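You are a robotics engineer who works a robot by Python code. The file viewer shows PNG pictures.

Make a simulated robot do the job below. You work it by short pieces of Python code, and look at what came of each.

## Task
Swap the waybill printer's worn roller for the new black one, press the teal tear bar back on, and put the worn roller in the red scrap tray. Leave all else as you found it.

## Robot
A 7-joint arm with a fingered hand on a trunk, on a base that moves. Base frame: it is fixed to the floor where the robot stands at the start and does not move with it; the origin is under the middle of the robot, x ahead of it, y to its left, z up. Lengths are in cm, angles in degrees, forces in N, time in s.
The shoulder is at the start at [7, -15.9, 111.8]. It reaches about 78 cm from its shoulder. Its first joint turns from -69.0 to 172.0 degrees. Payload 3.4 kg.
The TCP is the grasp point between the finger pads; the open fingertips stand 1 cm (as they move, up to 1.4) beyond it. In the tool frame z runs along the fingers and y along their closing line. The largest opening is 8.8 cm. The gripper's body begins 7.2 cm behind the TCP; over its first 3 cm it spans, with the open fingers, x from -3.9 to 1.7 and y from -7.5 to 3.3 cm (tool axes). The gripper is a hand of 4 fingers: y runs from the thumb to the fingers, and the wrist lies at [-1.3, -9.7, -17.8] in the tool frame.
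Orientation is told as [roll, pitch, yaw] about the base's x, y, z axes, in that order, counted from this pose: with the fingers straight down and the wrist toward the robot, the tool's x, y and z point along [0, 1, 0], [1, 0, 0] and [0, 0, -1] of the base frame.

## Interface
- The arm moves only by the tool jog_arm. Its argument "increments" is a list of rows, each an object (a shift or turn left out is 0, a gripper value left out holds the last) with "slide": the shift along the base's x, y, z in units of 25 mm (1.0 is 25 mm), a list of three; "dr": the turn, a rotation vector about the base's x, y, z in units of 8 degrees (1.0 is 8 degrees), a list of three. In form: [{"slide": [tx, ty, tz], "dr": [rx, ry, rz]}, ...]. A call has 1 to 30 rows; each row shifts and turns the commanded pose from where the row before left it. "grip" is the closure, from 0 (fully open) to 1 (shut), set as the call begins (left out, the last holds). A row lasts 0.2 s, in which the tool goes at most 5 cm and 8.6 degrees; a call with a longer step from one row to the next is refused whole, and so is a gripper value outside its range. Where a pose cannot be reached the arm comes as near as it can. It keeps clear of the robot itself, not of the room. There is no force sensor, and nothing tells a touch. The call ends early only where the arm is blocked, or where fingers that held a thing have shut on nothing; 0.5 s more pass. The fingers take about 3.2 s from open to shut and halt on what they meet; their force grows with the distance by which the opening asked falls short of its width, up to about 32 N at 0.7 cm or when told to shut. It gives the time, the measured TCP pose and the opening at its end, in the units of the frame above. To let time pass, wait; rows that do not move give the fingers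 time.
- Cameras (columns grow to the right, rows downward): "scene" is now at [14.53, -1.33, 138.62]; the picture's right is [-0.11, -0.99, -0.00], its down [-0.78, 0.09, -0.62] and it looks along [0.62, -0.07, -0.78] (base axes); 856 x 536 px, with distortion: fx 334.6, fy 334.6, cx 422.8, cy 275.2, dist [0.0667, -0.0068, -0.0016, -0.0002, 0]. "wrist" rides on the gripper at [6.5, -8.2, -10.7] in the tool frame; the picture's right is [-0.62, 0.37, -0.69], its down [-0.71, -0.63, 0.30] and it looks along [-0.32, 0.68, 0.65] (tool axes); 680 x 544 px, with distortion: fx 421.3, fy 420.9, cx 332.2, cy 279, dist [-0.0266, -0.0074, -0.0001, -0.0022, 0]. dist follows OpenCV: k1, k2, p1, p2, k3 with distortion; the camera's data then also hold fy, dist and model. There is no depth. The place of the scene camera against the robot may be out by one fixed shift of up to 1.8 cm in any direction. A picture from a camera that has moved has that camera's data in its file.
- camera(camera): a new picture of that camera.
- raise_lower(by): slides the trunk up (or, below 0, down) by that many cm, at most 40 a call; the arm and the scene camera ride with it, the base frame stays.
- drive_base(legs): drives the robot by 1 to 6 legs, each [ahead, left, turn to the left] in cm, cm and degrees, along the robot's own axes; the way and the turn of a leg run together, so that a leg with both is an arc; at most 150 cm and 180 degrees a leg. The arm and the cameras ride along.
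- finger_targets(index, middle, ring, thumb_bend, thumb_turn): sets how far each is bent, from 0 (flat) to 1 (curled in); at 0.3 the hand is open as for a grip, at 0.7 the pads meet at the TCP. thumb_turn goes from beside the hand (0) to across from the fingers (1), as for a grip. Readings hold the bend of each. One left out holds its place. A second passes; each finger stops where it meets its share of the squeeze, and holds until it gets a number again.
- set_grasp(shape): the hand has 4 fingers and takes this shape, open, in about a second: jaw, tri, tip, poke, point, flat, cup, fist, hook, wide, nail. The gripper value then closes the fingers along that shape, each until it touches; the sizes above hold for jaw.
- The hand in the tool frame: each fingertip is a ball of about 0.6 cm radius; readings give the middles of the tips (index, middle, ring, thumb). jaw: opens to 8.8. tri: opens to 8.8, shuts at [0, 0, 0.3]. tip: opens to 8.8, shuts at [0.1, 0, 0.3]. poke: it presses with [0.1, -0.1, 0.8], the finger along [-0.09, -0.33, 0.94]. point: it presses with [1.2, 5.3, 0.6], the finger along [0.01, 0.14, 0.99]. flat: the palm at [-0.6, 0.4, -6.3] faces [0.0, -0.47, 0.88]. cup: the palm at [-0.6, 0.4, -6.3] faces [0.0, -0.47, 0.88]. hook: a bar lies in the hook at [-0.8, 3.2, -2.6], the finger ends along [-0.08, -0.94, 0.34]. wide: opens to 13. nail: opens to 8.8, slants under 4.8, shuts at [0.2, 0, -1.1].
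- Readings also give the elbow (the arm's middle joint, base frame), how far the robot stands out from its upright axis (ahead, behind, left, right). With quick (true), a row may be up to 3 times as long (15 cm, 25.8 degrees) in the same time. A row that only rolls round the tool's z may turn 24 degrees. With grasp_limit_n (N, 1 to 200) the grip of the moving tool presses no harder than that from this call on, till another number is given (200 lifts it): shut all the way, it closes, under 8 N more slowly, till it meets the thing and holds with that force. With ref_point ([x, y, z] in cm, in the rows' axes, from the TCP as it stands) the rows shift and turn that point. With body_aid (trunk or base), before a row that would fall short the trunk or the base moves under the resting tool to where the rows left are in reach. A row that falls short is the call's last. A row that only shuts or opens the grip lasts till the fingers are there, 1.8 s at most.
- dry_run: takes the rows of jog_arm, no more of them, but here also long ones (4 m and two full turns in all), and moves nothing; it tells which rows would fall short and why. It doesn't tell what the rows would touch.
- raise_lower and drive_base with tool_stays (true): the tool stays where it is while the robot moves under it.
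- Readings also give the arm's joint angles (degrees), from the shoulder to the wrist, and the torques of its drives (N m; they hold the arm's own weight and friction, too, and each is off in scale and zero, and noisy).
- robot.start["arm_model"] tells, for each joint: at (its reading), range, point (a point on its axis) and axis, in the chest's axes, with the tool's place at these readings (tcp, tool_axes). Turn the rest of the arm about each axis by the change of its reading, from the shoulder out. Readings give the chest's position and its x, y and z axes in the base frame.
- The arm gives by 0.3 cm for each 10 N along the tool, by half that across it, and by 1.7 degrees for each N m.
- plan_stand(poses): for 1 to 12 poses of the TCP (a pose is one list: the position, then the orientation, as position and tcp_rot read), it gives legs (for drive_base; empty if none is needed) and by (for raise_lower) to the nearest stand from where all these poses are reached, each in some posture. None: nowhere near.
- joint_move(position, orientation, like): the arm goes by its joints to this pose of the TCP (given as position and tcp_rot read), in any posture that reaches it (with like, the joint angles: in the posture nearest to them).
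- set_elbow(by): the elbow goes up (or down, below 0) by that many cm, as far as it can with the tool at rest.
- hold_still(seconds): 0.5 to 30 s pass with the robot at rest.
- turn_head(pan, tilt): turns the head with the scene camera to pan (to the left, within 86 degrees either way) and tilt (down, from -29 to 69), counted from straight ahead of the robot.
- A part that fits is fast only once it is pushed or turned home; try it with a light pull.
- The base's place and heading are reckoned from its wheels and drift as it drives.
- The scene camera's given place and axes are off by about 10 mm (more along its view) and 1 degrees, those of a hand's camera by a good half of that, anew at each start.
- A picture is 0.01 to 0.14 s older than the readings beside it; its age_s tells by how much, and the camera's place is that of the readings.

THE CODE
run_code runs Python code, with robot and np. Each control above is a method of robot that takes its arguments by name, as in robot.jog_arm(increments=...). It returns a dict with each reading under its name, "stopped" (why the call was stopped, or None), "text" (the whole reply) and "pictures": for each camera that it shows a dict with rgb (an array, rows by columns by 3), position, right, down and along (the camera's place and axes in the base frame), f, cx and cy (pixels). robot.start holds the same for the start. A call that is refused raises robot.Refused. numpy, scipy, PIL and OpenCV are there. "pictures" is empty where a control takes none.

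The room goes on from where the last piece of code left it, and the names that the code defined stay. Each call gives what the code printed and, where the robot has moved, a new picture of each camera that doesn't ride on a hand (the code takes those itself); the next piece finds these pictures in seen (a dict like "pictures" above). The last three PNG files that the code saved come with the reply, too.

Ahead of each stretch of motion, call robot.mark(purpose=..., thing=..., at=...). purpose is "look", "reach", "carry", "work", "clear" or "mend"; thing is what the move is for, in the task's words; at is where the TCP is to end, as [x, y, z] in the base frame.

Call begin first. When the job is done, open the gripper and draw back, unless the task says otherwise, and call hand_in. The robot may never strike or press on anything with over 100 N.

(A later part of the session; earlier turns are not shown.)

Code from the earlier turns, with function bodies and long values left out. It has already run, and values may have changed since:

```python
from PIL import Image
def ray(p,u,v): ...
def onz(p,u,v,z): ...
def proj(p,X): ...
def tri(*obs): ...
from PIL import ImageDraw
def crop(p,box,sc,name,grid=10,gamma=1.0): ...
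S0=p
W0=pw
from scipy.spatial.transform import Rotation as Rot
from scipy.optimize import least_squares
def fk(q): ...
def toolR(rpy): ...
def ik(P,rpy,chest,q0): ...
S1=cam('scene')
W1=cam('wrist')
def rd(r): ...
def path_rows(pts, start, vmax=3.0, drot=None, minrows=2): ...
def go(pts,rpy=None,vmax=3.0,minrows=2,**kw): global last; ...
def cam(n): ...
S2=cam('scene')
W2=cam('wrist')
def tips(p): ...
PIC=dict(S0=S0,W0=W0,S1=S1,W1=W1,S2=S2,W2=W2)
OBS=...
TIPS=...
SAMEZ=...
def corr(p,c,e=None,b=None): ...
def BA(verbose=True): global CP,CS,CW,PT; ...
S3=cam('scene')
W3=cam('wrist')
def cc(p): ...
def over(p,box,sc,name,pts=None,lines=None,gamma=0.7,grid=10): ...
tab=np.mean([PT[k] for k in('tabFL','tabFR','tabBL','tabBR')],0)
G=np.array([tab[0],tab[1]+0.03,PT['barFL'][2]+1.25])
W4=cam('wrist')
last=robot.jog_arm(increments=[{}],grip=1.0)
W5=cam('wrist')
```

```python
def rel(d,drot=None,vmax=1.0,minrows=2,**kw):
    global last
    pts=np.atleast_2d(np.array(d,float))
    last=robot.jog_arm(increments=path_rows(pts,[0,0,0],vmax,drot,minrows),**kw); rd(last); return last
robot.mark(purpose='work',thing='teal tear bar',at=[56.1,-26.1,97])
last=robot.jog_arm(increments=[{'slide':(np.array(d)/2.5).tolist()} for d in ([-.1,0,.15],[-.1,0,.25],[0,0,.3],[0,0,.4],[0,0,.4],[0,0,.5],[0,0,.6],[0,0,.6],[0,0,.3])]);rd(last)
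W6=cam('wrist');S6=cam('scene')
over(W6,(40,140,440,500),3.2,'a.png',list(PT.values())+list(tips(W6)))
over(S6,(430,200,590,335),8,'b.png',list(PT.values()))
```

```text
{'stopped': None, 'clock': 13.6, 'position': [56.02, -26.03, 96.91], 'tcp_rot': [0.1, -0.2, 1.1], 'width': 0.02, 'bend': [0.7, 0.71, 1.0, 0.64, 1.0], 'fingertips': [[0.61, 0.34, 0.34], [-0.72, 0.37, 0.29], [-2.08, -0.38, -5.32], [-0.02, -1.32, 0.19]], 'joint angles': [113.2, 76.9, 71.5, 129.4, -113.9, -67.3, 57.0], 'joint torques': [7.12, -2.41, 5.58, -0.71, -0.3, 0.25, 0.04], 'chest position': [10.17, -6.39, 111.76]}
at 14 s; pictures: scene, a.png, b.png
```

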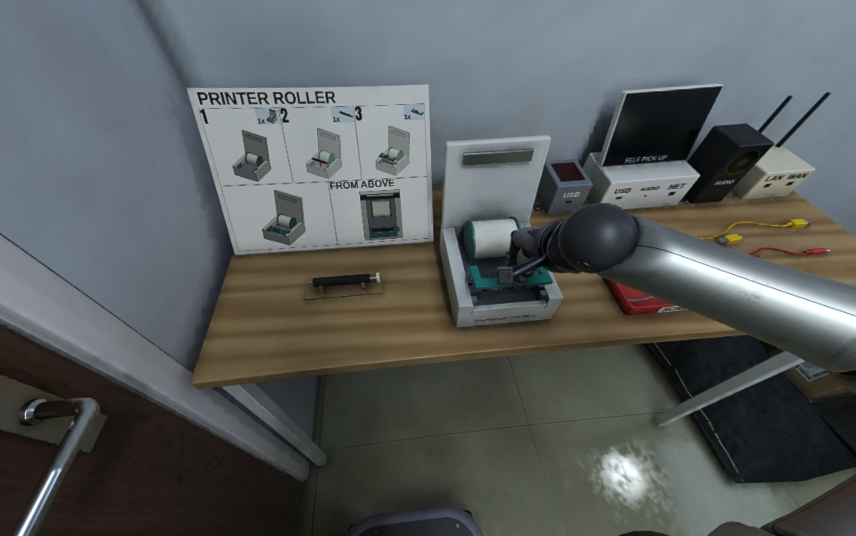

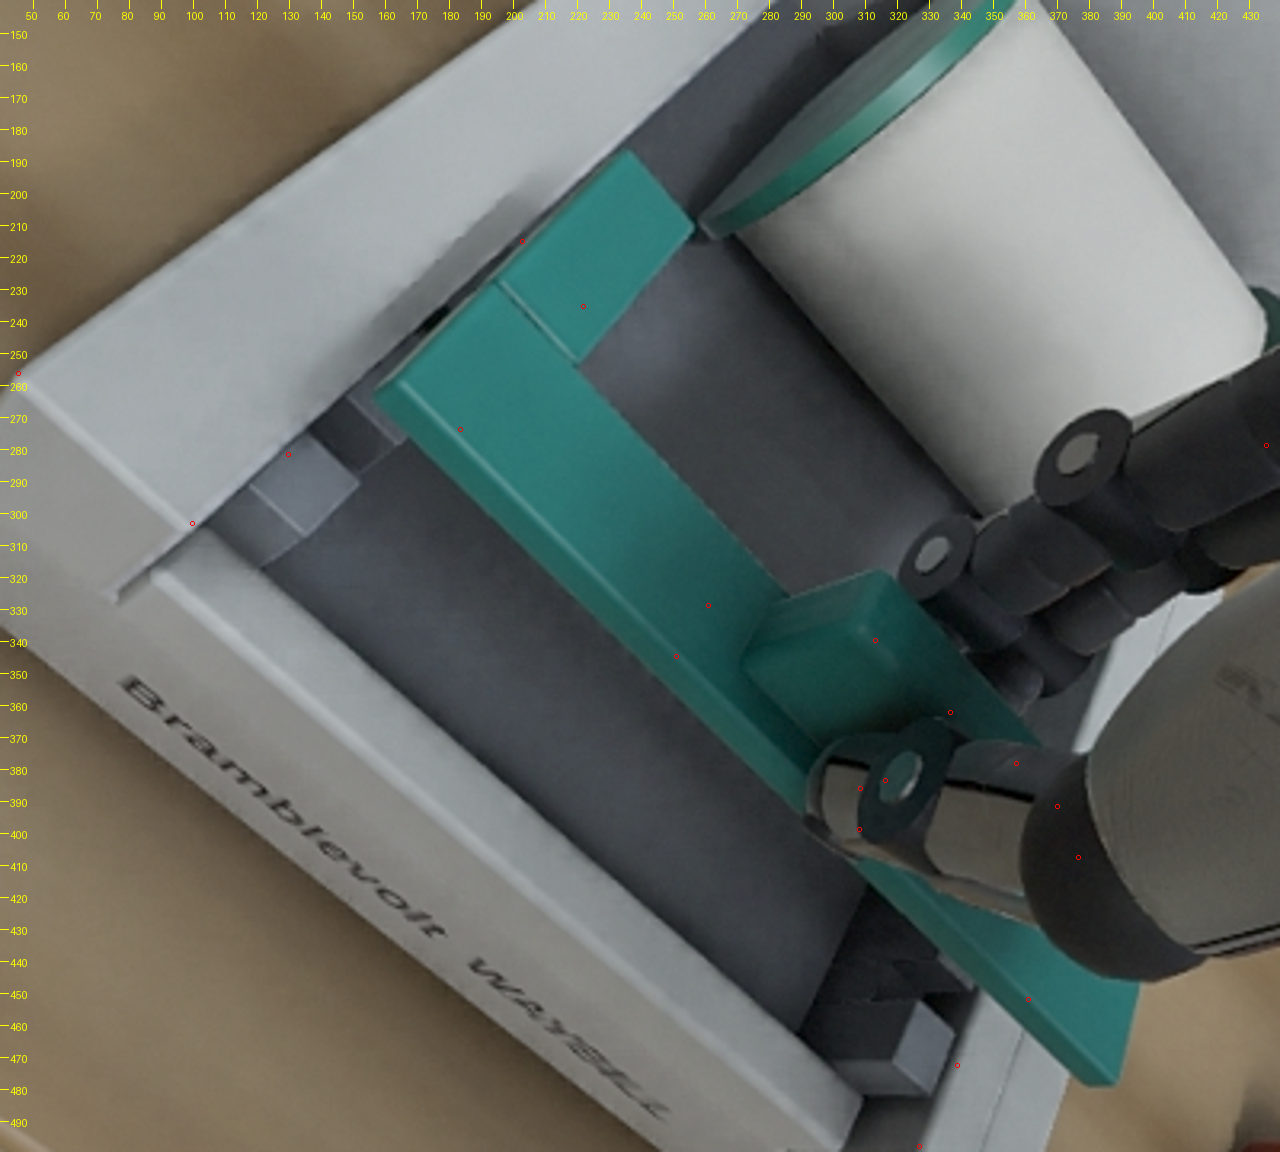

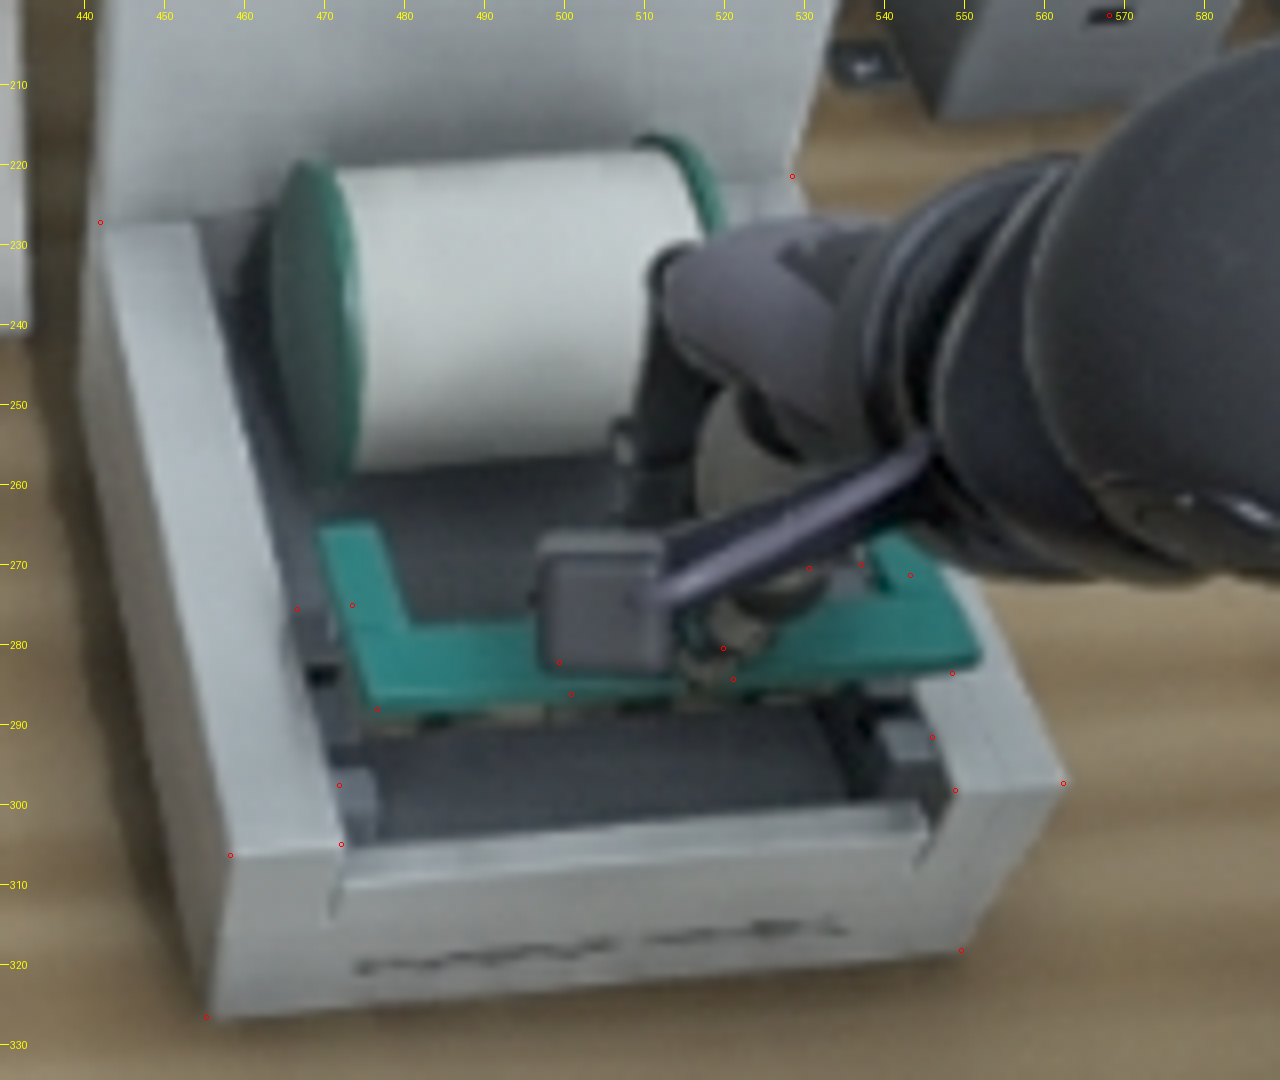

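```python
a,b=cc(W6),cc(S6)
print(tri((a,134.5,307),(b,476.6,300.2)),tri((a,151.5,290.5),(b,475.7,295.3)))
print(tri((a,318,471.5),(b,540.8,294.5)),tri((a,326.5,451.5),(b,539,289.5)),tri((a,330,482),(b,545.7,294.2)))
print(tri((a,164.5,278),(b,475,288)))
# bar thickness from its front-left corner
c=cc(W5);X=onz(c,163,257,92.27);print(X)
for dz in (.3,.4,.5,.6):print(dz,proj(c,X-[0,0,dz]))
acc=np.mean([cam('scene')['rgb'].astype(float) for i in range(6)],0).astype(np.uint8)
SA=dict(S6);SA['rgb']=acc
crop(SA,(300,98,432,182),10,'a.png',0)
crop(SA,(255,178,420,252),9,'b.png',0,0.7)
```

```text
(array([ 54.8 , -20.47,  92.02]), [0.05, 0.05]) (array([ 55.68, -20.46,  92.2 ]), [0.05, 0.05])
(array([ 54.83, -31.3 ,  92.36]), [0.07, 0.07]) (array([ 55.9 , -31.34,  92.3 ]), [0.08, 0.08]) (array([ 54.83, -32.14,  92.38]), [0.05, 0.05])
(array([ 55.6 , -20.21,  94.09]), [0.29, 0.29])
[ 55.06531923 -19.64064055  92.27      ]
0.3 [[158.98127498 260.24035098]]
0.4 [[157.66826511 261.29932857]]
0.5 [[156.36821809 262.34798844]]
0.6 [[155.08094754 263.38647752]]
at 14 s; pictures: a.png, b.png
```

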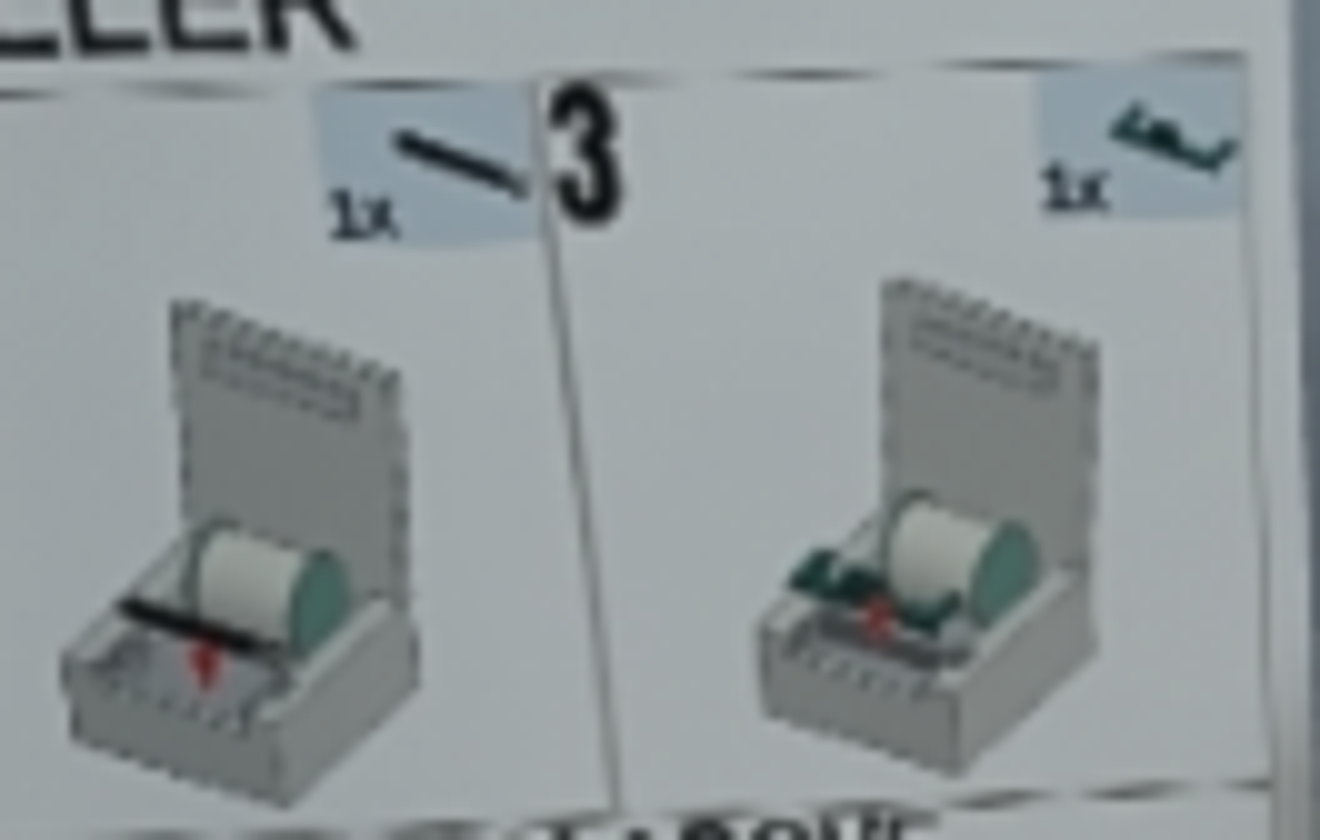

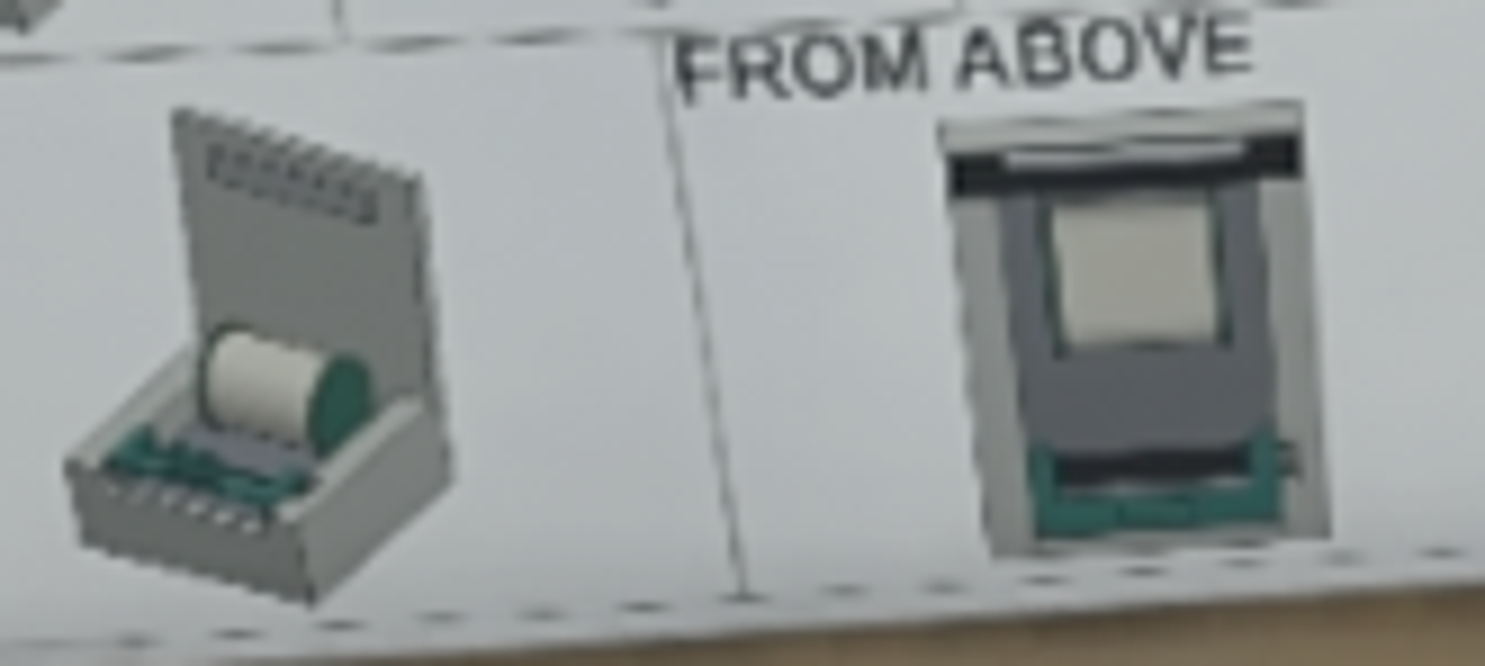

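```python
X,e=tri((CP['W2'],65.5,246.5),(CP['W3'],139,305),(cc(W4),172+3,283+2.5),(cc(W6),134.5,307));print(X,e)
print(tri((CP['W2'],239.5,396.5),(cc(W6),318,471.5),(cc(S6),540.8,294.5),(CP['W0'],155.5,10)))
for uv in ((117.5,291),(134.5,307),(151.5,290.5),(134.5,274),(164.5,278),(147.5,262),(318,471.5),(326.5,451.5)): print(uv,onz(cc(W6),*uv,91.6).round(2))
print(onz(cc(S6),304.5,300,85.3),onz(cc(S6),382,294,85.3),onz(cc(S6),400,363,85.0))
crop(W6,(250,380,410,500),8,'a.png',10,0.5)
crop(W6,(110,200,230,320),8,'b.png',10,0.5)
```

```text
[ 54.94 -20.52  91.84] [0.02, 0.07, 0.05, 0.09]
(array([ 55.25, -31.75,  91.66]), [0.04, 0.14, 0.12, 0.03])
(117.5, 291) [ 54.96 -19.67  91.6 ]
(134.5, 307) [ 54.95 -20.54  91.6 ]
(151.5, 290.5) [ 55.95 -20.52  91.6 ]
(134.5, 274) [ 55.95 -19.61  91.6 ]
(164.5, 278) [ 56.77 -20.52  91.6 ]
(147.5, 262) [ 56.74 -19.59  91.6 ]
(318, 471.5) [ 55.14 -31.81  91.6 ]
(326.5, 451.5) [ 56.2 -31.8  91.6]
[62.05782811 10.62677572 85.3       ] [62.24572993 -4.04895016 85.3       ] [47.88366816 -6.90831088 85.        ]
at 14 s; pictures: a.png, b.png
```

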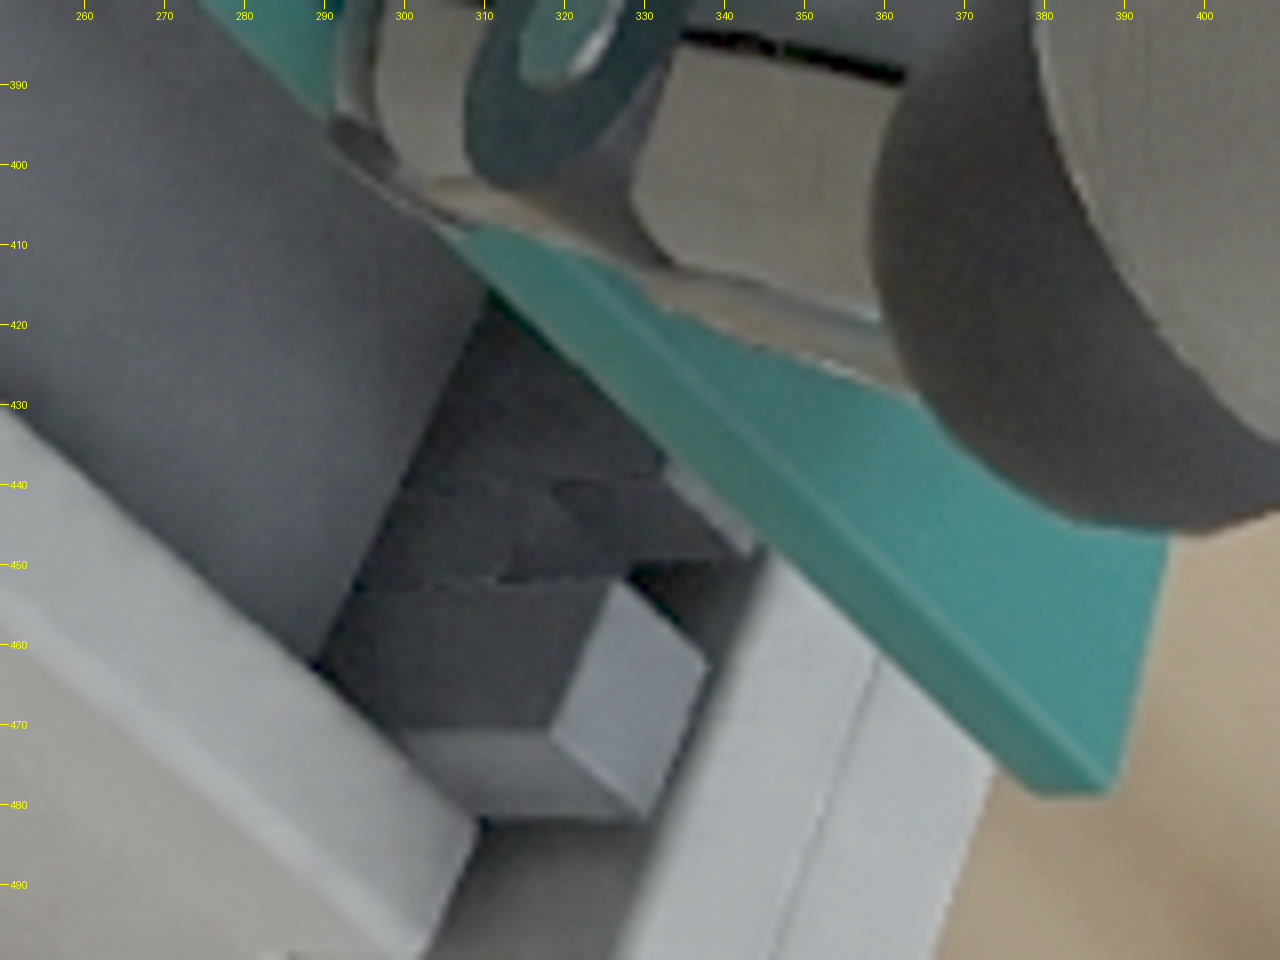

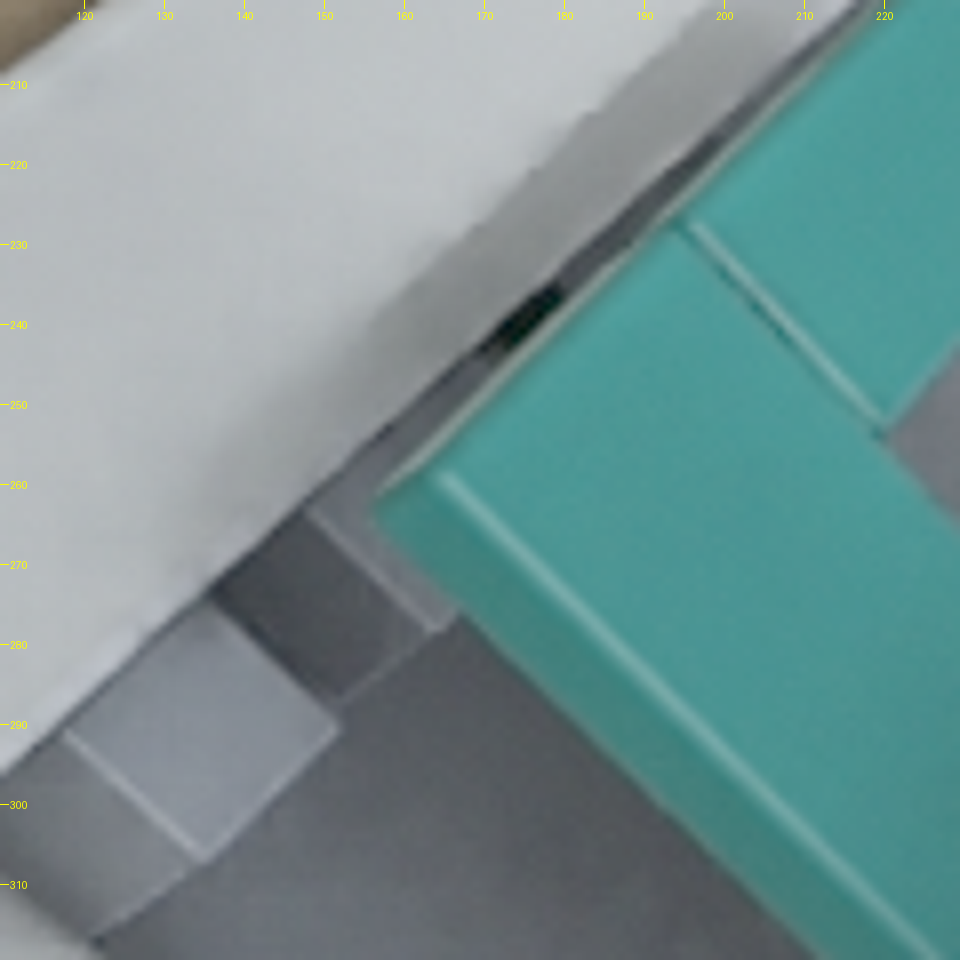

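```python
robot.mark(purpose='carry',thing='teal tear bar',at=[54,-7.5,87.7])
go([[55,-17,98],[54,-7.5,97],[54,-7.5,88.8]],[0,13,1.1],vmax=2.8)
W7=cam('wrist');S7=cam('scene')
over(W7,(0,0,680,544),2,'a.png',list(PT.values())+list(tips(W7)),grid=20)
over(S7,(290,250,470,370),8,'b.png',list(tips(S7)))
```

```text
{'stopped': None, 'clock': 16.9, 'position': [53.99, -7.49, 88.83], 'tcp_rot': [0.1, 12.8, 1.2], 'width': 0.01, 'bend': [0.7, 0.71, 1.0, 0.64, 1.0], 'fingertips': [[0.64, 0.33, 0.37], [-0.72, 0.37, 0.29], [-2.07, -0.4, -5.38], [-0.02, -1.32, 0.19]], 'joint angles': [101.3, 36.4, 71.6, 118.9, -112.6, -72.5, 86.6], 'joint torques': [9.96, -0.06, 5.46, -0.55, -0.33, 0.12, 0.04], 'chest position': [10.34, -6.17, 111.72]}
at 17 s; pictures: scene, a.png, b.png
```

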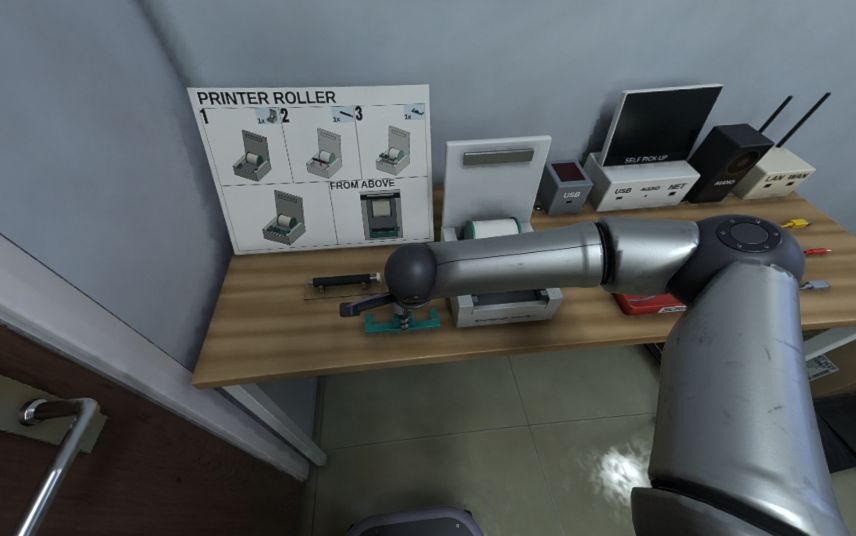

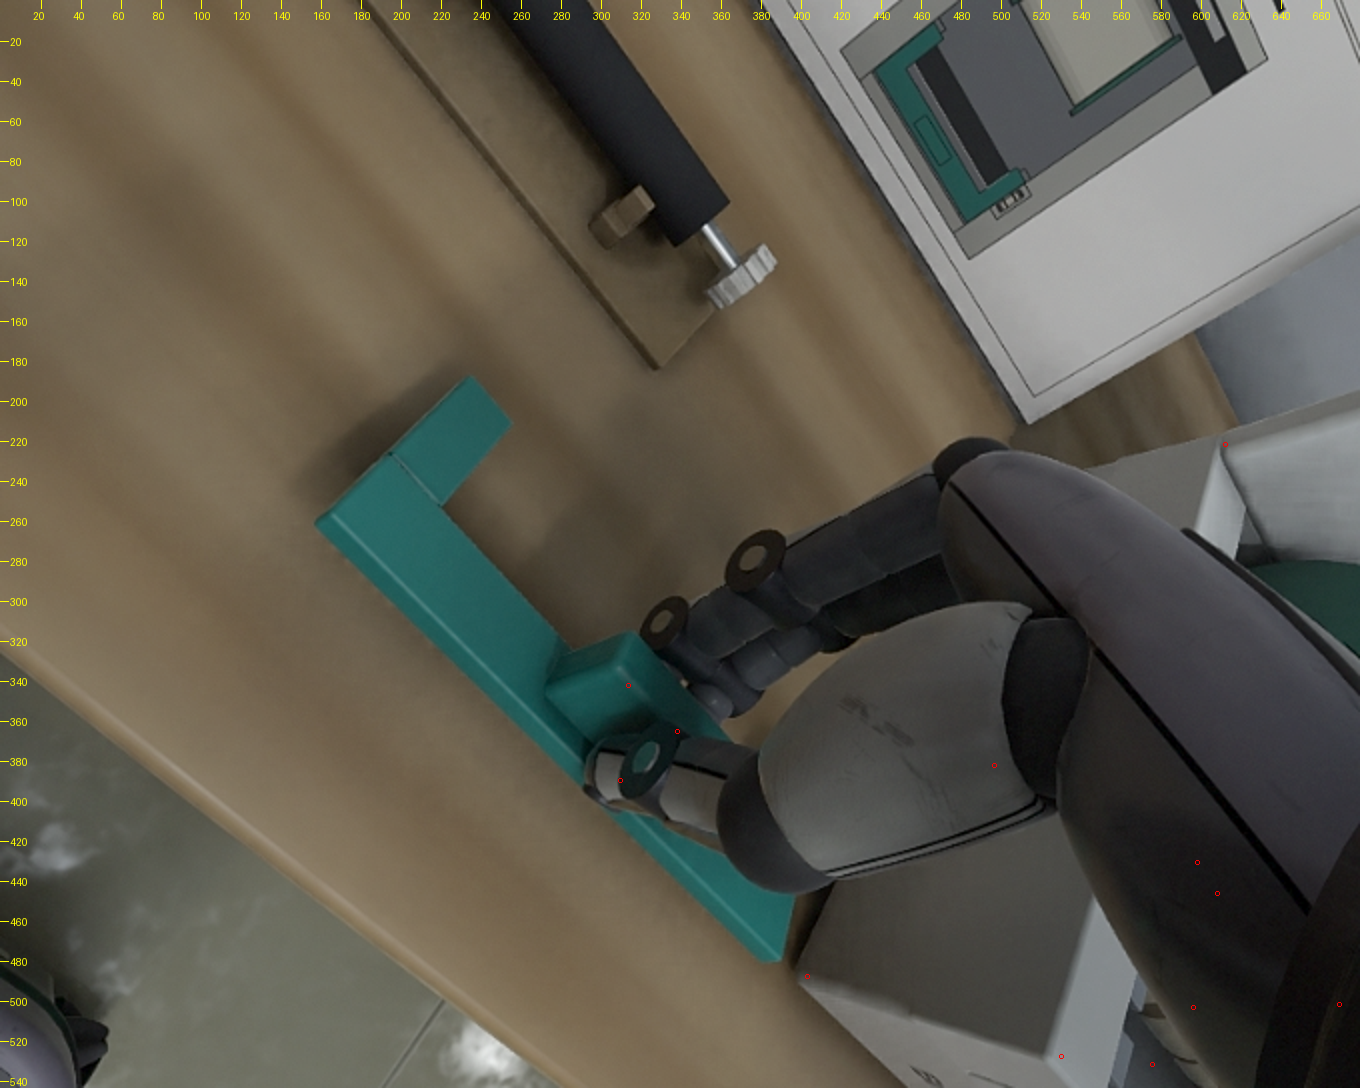

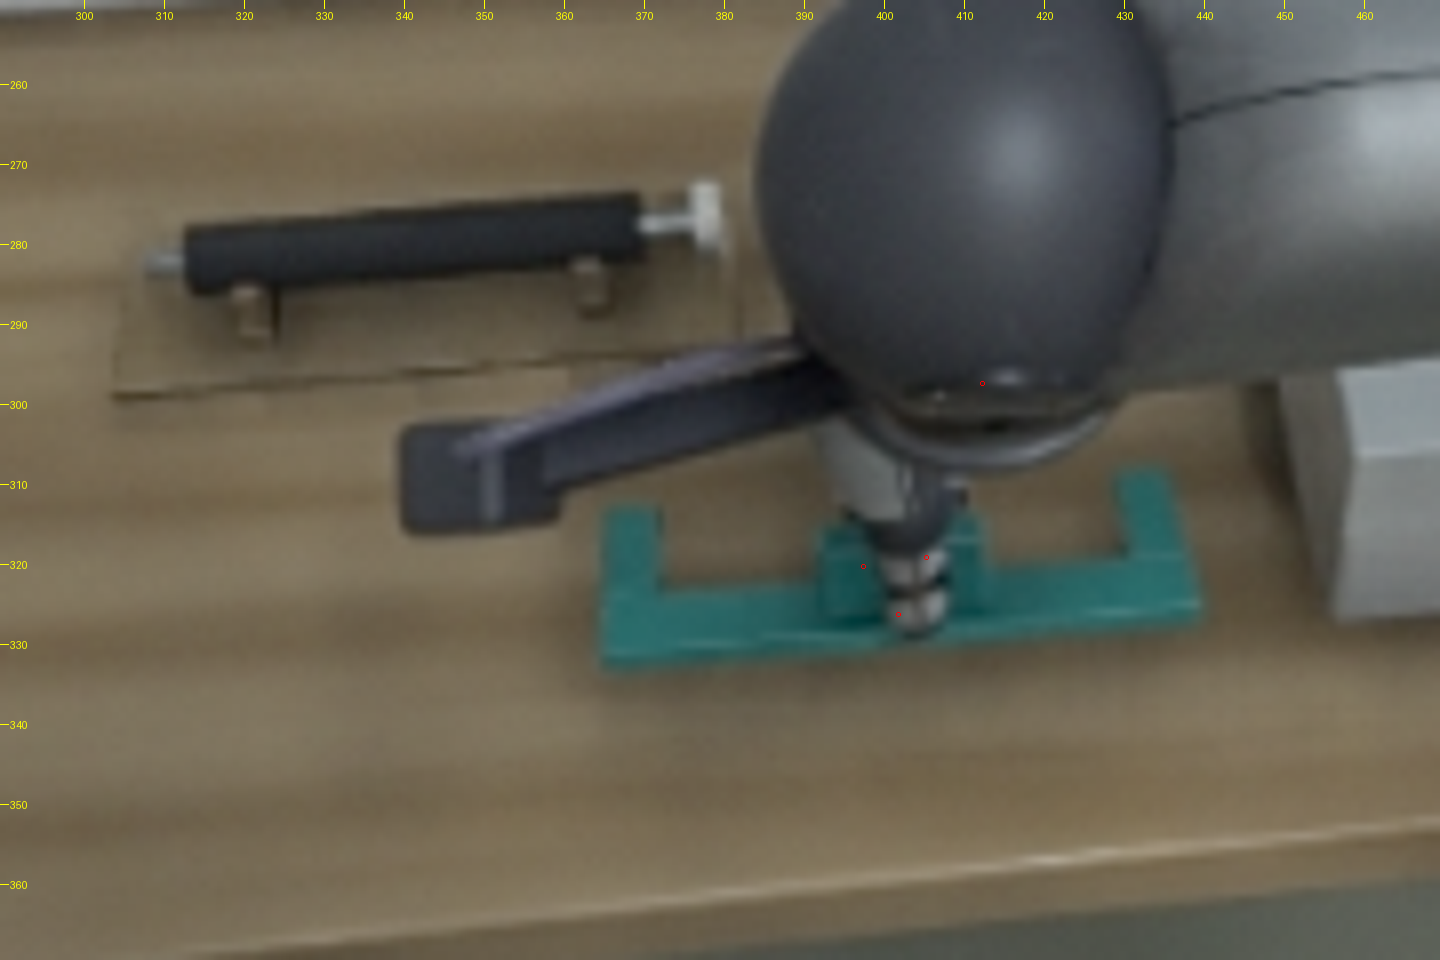

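```python
crop(W7,(280,70,400,200),8,'a.png',10,0.6)
crop(W7,(380,450,620,544),6,'b.png',10,0.7)
PIC['W7']=W7;PIC['W6']=W6;PIC['W4']=W4;PIC['S7']=S7
OBS['FLb']['W7']=(398,487.5);OBS['FLt']['W7']=(522,528.5);OBS['BLt']['W7']=(611,222.5)
OBS['FLb']['S7']=(456.3,326.8);OBS['FLt']['S7']=(459,306.4)
OBS['FLi']['W6']=(98,304.5);OBS['FLt']['W6']=(45,258.5)
for n,uv in dict(FLi=(131,280),barFL=(164.5,255.5),barBL=(241.5,183),barBLi=(262.7,207.3),barCL=(223.5,249.7),tabFL=(307,331.5),tabBL=(316,313.5),tabBR=(376,377)).items(): OBS[n]['W4']=uv
OBS['sheetR']=dict(S0=(453,210),S2=(433.3,241.3),W7=(513.5,212),W2=(189.5,85))
OBS['sheetR'].pop('W2')
OBS['crFR']=dict(S0=(407.3,252.5),S7=(382,292.7),W7=(328.5,183))
TIPS+= [('S7',3,(403.7,326),0.8),('S3',0,(504,265.7),0.8),('S3',1,(512,264.8),0.8)]
BA()
```

```text
Traceback (most recent call last):
  File "code17", line 13, in <module>
    BA()
    ~~^^
  File "code10", line 63, in BA
    so=least_squares(f,x,loss='soft_l1',f_scale=2)
  File "code10", line 56, in f
    c=corr(PIC[k],cw) if k[0]=='W' else C[k]
                                        ~^^^
KeyError: 'S3'
at 17 s; pictures: a.png, b.png
```

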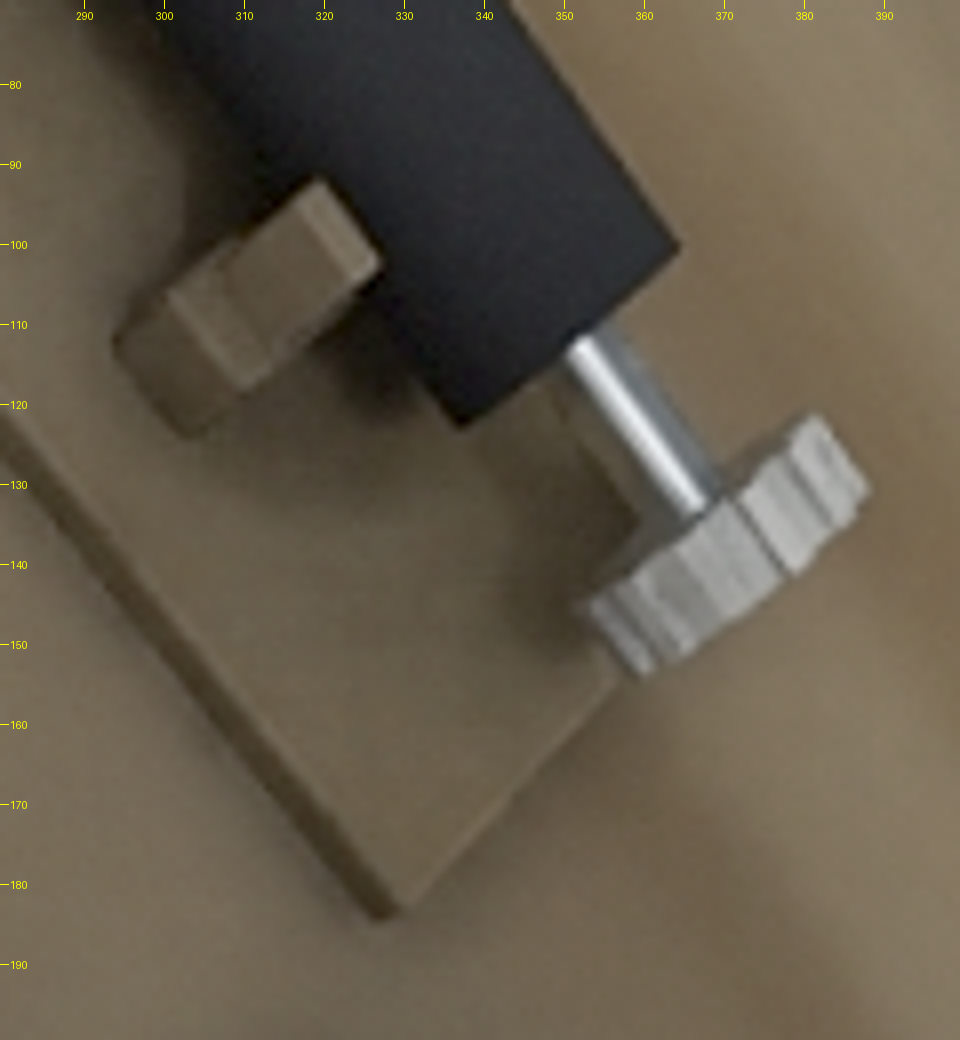

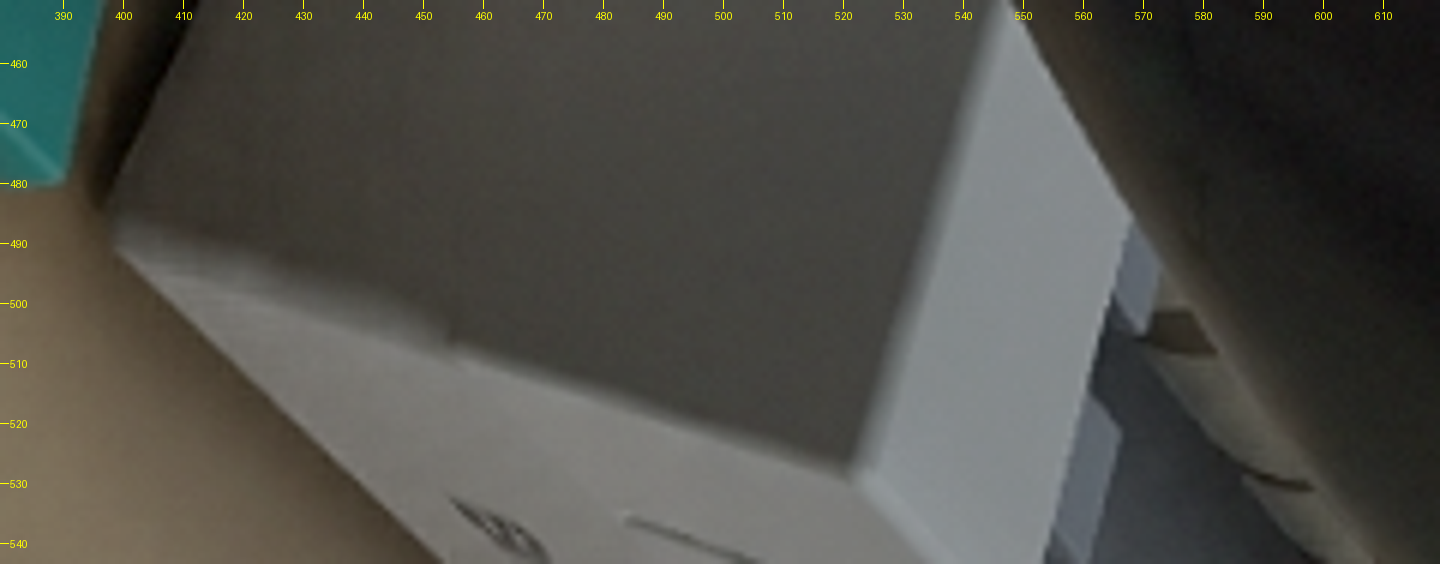

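```python
PIC['S3']=S3
OBS['FLt']['S3']=(458.4,306.2);OBS['FRt']['S3']=(562.9,297)
OBS['crFR']['W7']=(329.7,183)
OBS['nrR']=dict(S0=(396.5,239.5),S7=(369.6,277.8),W7=(350.8,111.8))
OBS['ngear']=dict(S0=(404,238.5),S7=(377.8,276.9),W7=(369.8,137.3))
BA()
```

```text
cw [-0.28 -0.17 -0.78 -0.2  -0.33 -0.08] [0.07 0.07 0.23 0.17 0.2  0.13] 
cs [ 0.57  0.43 -1.   -0.23 -0.02 -1.2 ] [0.23 0.23 0.24 0.22 0.21 0.15] b [ 0.2  -0.19  0.03] cost 53.1
yel [ 73.17 -52.6   85.09] [0.29 0.17 0.24] {'S0': 0.2, 'W0': 0.2, 'W1': 0.2, 'S1': 0.1}
FRb [ 54.14 -34.88  85.11] [0.17 0.13 0.19] {'S0': 0.4, 'W0': 1.3, 'S2': 0.2, 'W2': 2.1}
FRt [ 54.12 -34.92  92.01] [0.17 0.12 0.18] {'S0': 0.2, 'W0': 0.8, 'S2': 0.3, 'W2': 1.1, 'S3': 0.3}
FLt [ 53.71 -17.05  91.99] [0.15 0.1  0.18] {'S0': 0.2, 'S2': 0.2, 'W7': 1.2, 'S7': 0.1, 'W6': 0.4, 'S3': 0.1}
FLb [ 53.77 -17.17  85.1 ] [0.15 0.11 0.19] {'S0': 0.3, 'S2': 0.2, 'W7': 0.4, 'S7': 0.3}
FLi [ 53.79 -19.4   92.  ] [0.15 0.1  0.18] {'S0': 0.4, 'S2': 0.2, 'W2': 0.5, 'W3': 0.4, 'W6': 0.5, 'W4': 1.0}
FRi [ 54.11 -32.6   92.  ] [0.17 0.12 0.18] {'S0': 0.3, 'S2': 0.3, 'W2': 0.3, 'W0': 1.2}
BLt [ 72.85 -16.69  92.01] [0.19 0.1  0.18] {'S0': 0.3, 'S2': 0.7, 'W2': 0.3, 'W7': 1.6}
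BRt [ 72.97 -34.51  92.  ] [0.23 0.14 0.18] {'S0': 0.2, 'S2': 0.5, 'W2': 1.4}
usb [ 82.45 -47.39  88.47] [0.29 0.17 0.23] {'S0': 0.2, 'W0': 0.2, 'W1': 0.6, 'S2': 0.2}
trBL [ 63.11 -48.56  87.63] [0.23 0.14 0.2 ] {'S0': 1.1, 'W0': 0.6, 'W1': 1.6}
trFL [ 54.01 -48.81  87.64] [0.2  0.14 0.2 ] {'S0': 0.8, 'W0': 0.5, 'W1': 1.6}
barFR [ 55.23 -32.34  92.43] [0.17 0.12 0.18] {'S0': 0.3, 'W0': 1.0, 'S2': 0.1, 'W2': 0.9}
barFL [ 54.99 -19.51  92.43] [0.15 0.1  0.18] {'S0': 0.2, 'S2': 0.1, 'W2': 0.2, 'W3': 0.2, 'W4': 0.2}
barBL [ 59.77 -19.41  92.43] [0.16 0.1  0.18] {'S0': 0.6, 'S2': 0.1, 'W2': 0.4, 'W3': 0.2, 'W4': 0.7}
barBLi [ 59.77 -20.66  92.43] [0.17 0.1  0.18] {'S0': 0.4, 'S2': 0.3, 'W2': 0.7, 'W3': 0.8, 'W4': 0.6}
barBR [ 60.   -32.27  92.43] [0.18 0.12 0.18] {'S0': 0.3, 'S2': 0.2, 'W2': 0.6}
barBRi [ 59.99 -31.08  92.43] [0.18 0.12 0.18] {'S0': 0.1, 'S2': 0.2, 'W2': 0.4, 'W3': 0.4}
barCL [ 56.88 -20.7   92.43] [0.16 0.1  0.18] {'S0': 0.2, 'S2': 0.2, 'W2': 0.1, 'W3': 0.2, 'W4': 0.4}
pockB [ 59.92 -33.47  92.  ] [0.18 0.12 0.18] {'S0': 0.1, 'S2': 0.2, 'W2': 0.5, 'W0': 0.6}
pockF [ 57.15 -33.54  92.  ] [0.17 0.12 0.18] {'S0': 0.1, 'S2': 0.2, 'W2': 0.6}
tabFL [ 55.58 -24.26  94.38] [0.16 0.1  0.18] {'S0': 0.1, 'S2': 0.6, 'W2': 0.2, 'W3': 0.3, 'W4': 0.2}
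tabFR [ 55.68 -27.7   94.37] [0.17 0.11 0.18] {'S0': 0.4, 'S2': 0.0, 'W2': 0.5}
tabBL [ 56.42 -24.2   94.38] [0.16 0.1  0.18] {'S2': 0.1, 'W2': 0.5, 'W3': 0.7, 'W4': 0.4}
tabBR [ 56.51 -27.7   94.38] [0.17 0.11 0.18] {'S2': 0.3, 'W2': 0.1, 'W3': 0.4, 'W4': 0.2}
lidR [ 76.08 -34.77 108.28] [0.28 0.15 0.19] {'S0': 0.1, 'S2': 0.3, 'W2': 0.8}
sheetR [ 75.59 -15.49  85.2 ] [0.28 0.14 0.25] {'S0': 0.5, 'S2': 0.2, 'W7': 0.6}
crFR [62.5  -3.73 85.23] [0.35 0.11 0.42] {'S0': 0.4, 'S7': 0.4, 'W7': 0.1}
nrR [64.79 -1.62 87.13] [0.39 0.1  0.39] {'S0': 0.4, 'S7': 0.4, 'W7': 0.8}
ngear [64.98 -3.2  87.04] [0.35 0.1  0.35] {'S0': 0.4, 'S7': 0.3, 'W7': 0.8}
at 17 s; pictures: none, as the robot has not moved
```

```python
rel([0,0,-1.25],vmax=0.5)
W8=cam('wrist')
over(W7,(130,160,420,500),3.2,'a.png');over(W8,(130,160,420,500),3.2,'b.png')
```

```text
{'stopped': None, 'clock': 18.0, 'position': [54.02, -7.34, 87.65], 'tcp_rot': [-0.2, 12.9, 1.2], 'width': 0.01, 'bend': [0.7, 0.71, 1.0, 0.64, 1.0], 'fingertips': [[0.64, 0.33, 0.37], [-0.72, 0.37, 0.29], [-2.07, -0.4, -5.38], [-0.02, -1.32, 0.19]], 'joint angles': [100.2, 35.7, 70.3, 118.3, -114.2, -71.7, 87.4], 'joint torques': [10.79, 0.04, 5.32, -0.67, -0.14, 0.0, -0.03], 'chest position': [10.33, -6.18, 111.72]}
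at 18 s; pictures: scene, a.png, b.png
```

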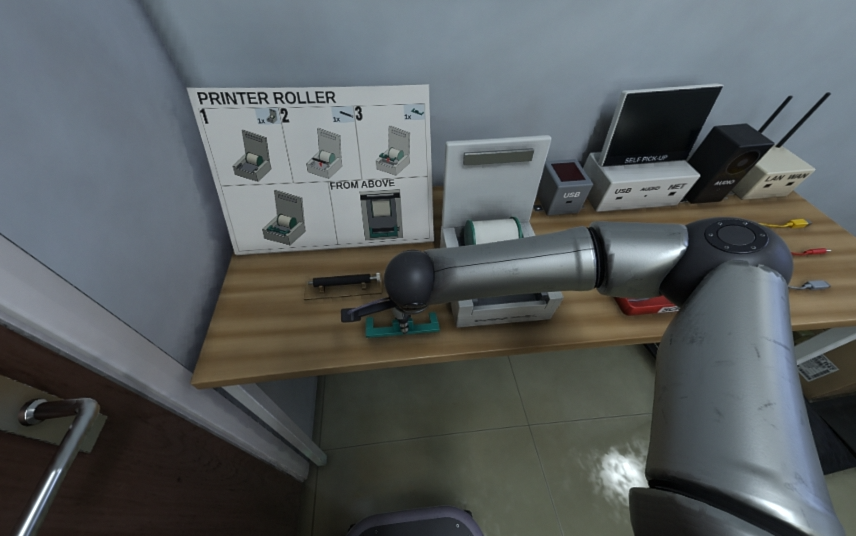

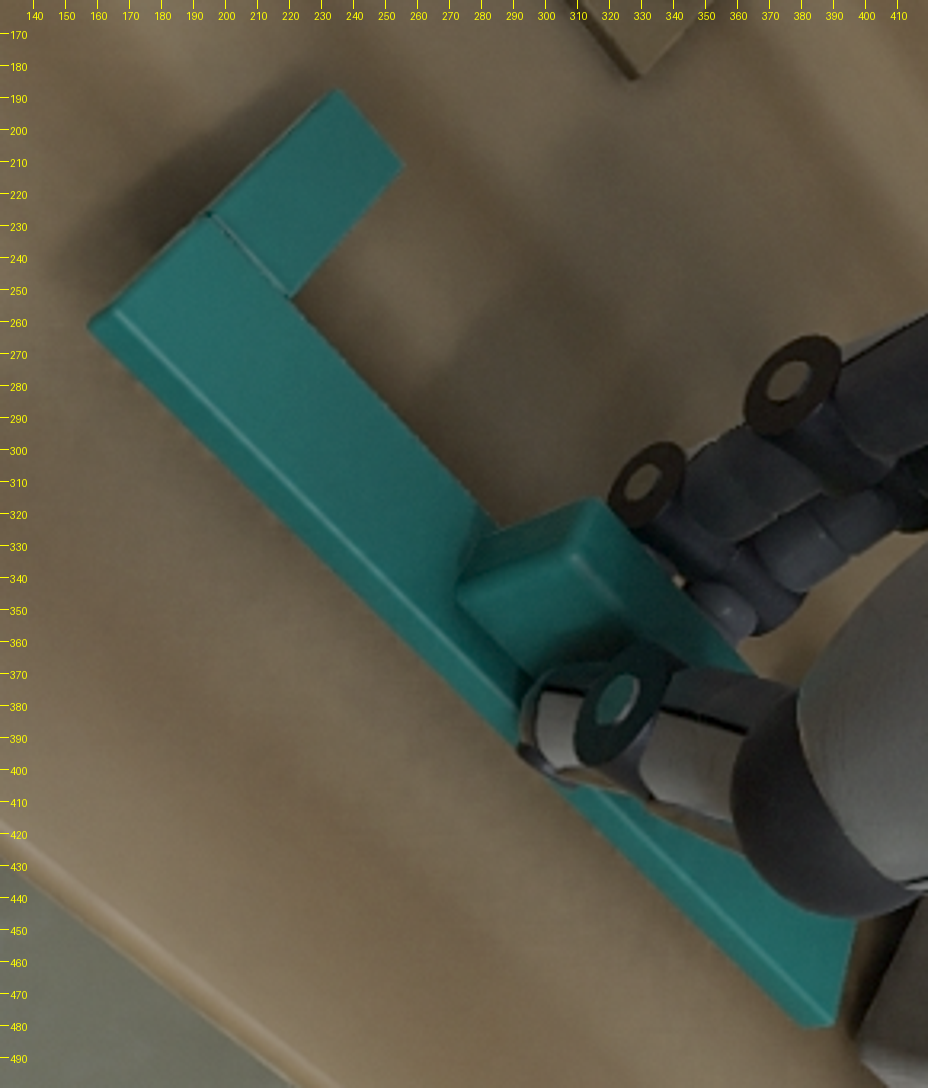

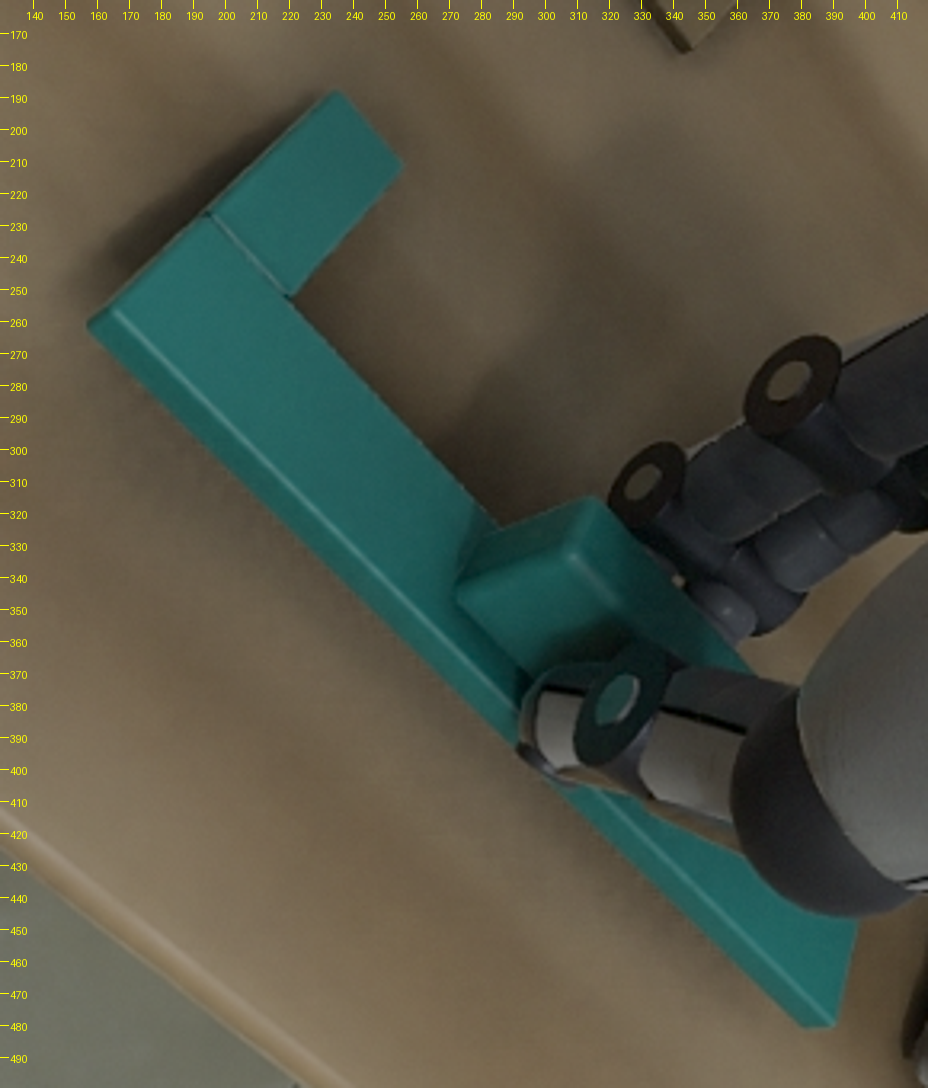

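```python
robot.mark(purpose='clear',thing='teal tear bar',at=[54,-7.4,87.5])
last=robot.jog_arm(increments=[{'slide':[0,0,-0.04]},{},{},{},{}],grip=0.58);rd(last)
W9=cam('wrist');S9=cam('scene')
over(W9,(130,160,420,500),3.2,'a.png')
over(S9,(290,250,470,370),8,'b.png')
```

```text
{'stopped': None, 'clock': 19.4, 'position': [54.0, -7.41, 87.49], 'tcp_rot': [-0.3, 13.0, 1.2], 'width': 3.52, 'bend': [0.53, 0.53, 0.95, 0.54, 1.0], 'fingertips': [[0.68, 2.43, 0.49], [-0.82, 2.36, 0.42], [-2.06, -0.65, -4.67], [-0.02, -2.59, 0.35]], 'joint angles': [100.1, 35.6, 70.2, 118.2, -114.3, -71.6, 87.4], 'joint torques': [10.49, 0.27, 5.57, -0.47, -0.23, 0.04, 0.01], 'chest position': [10.34, -6.17, 111.72]}
at 19 s; pictures: scene, a.png, b.png
```

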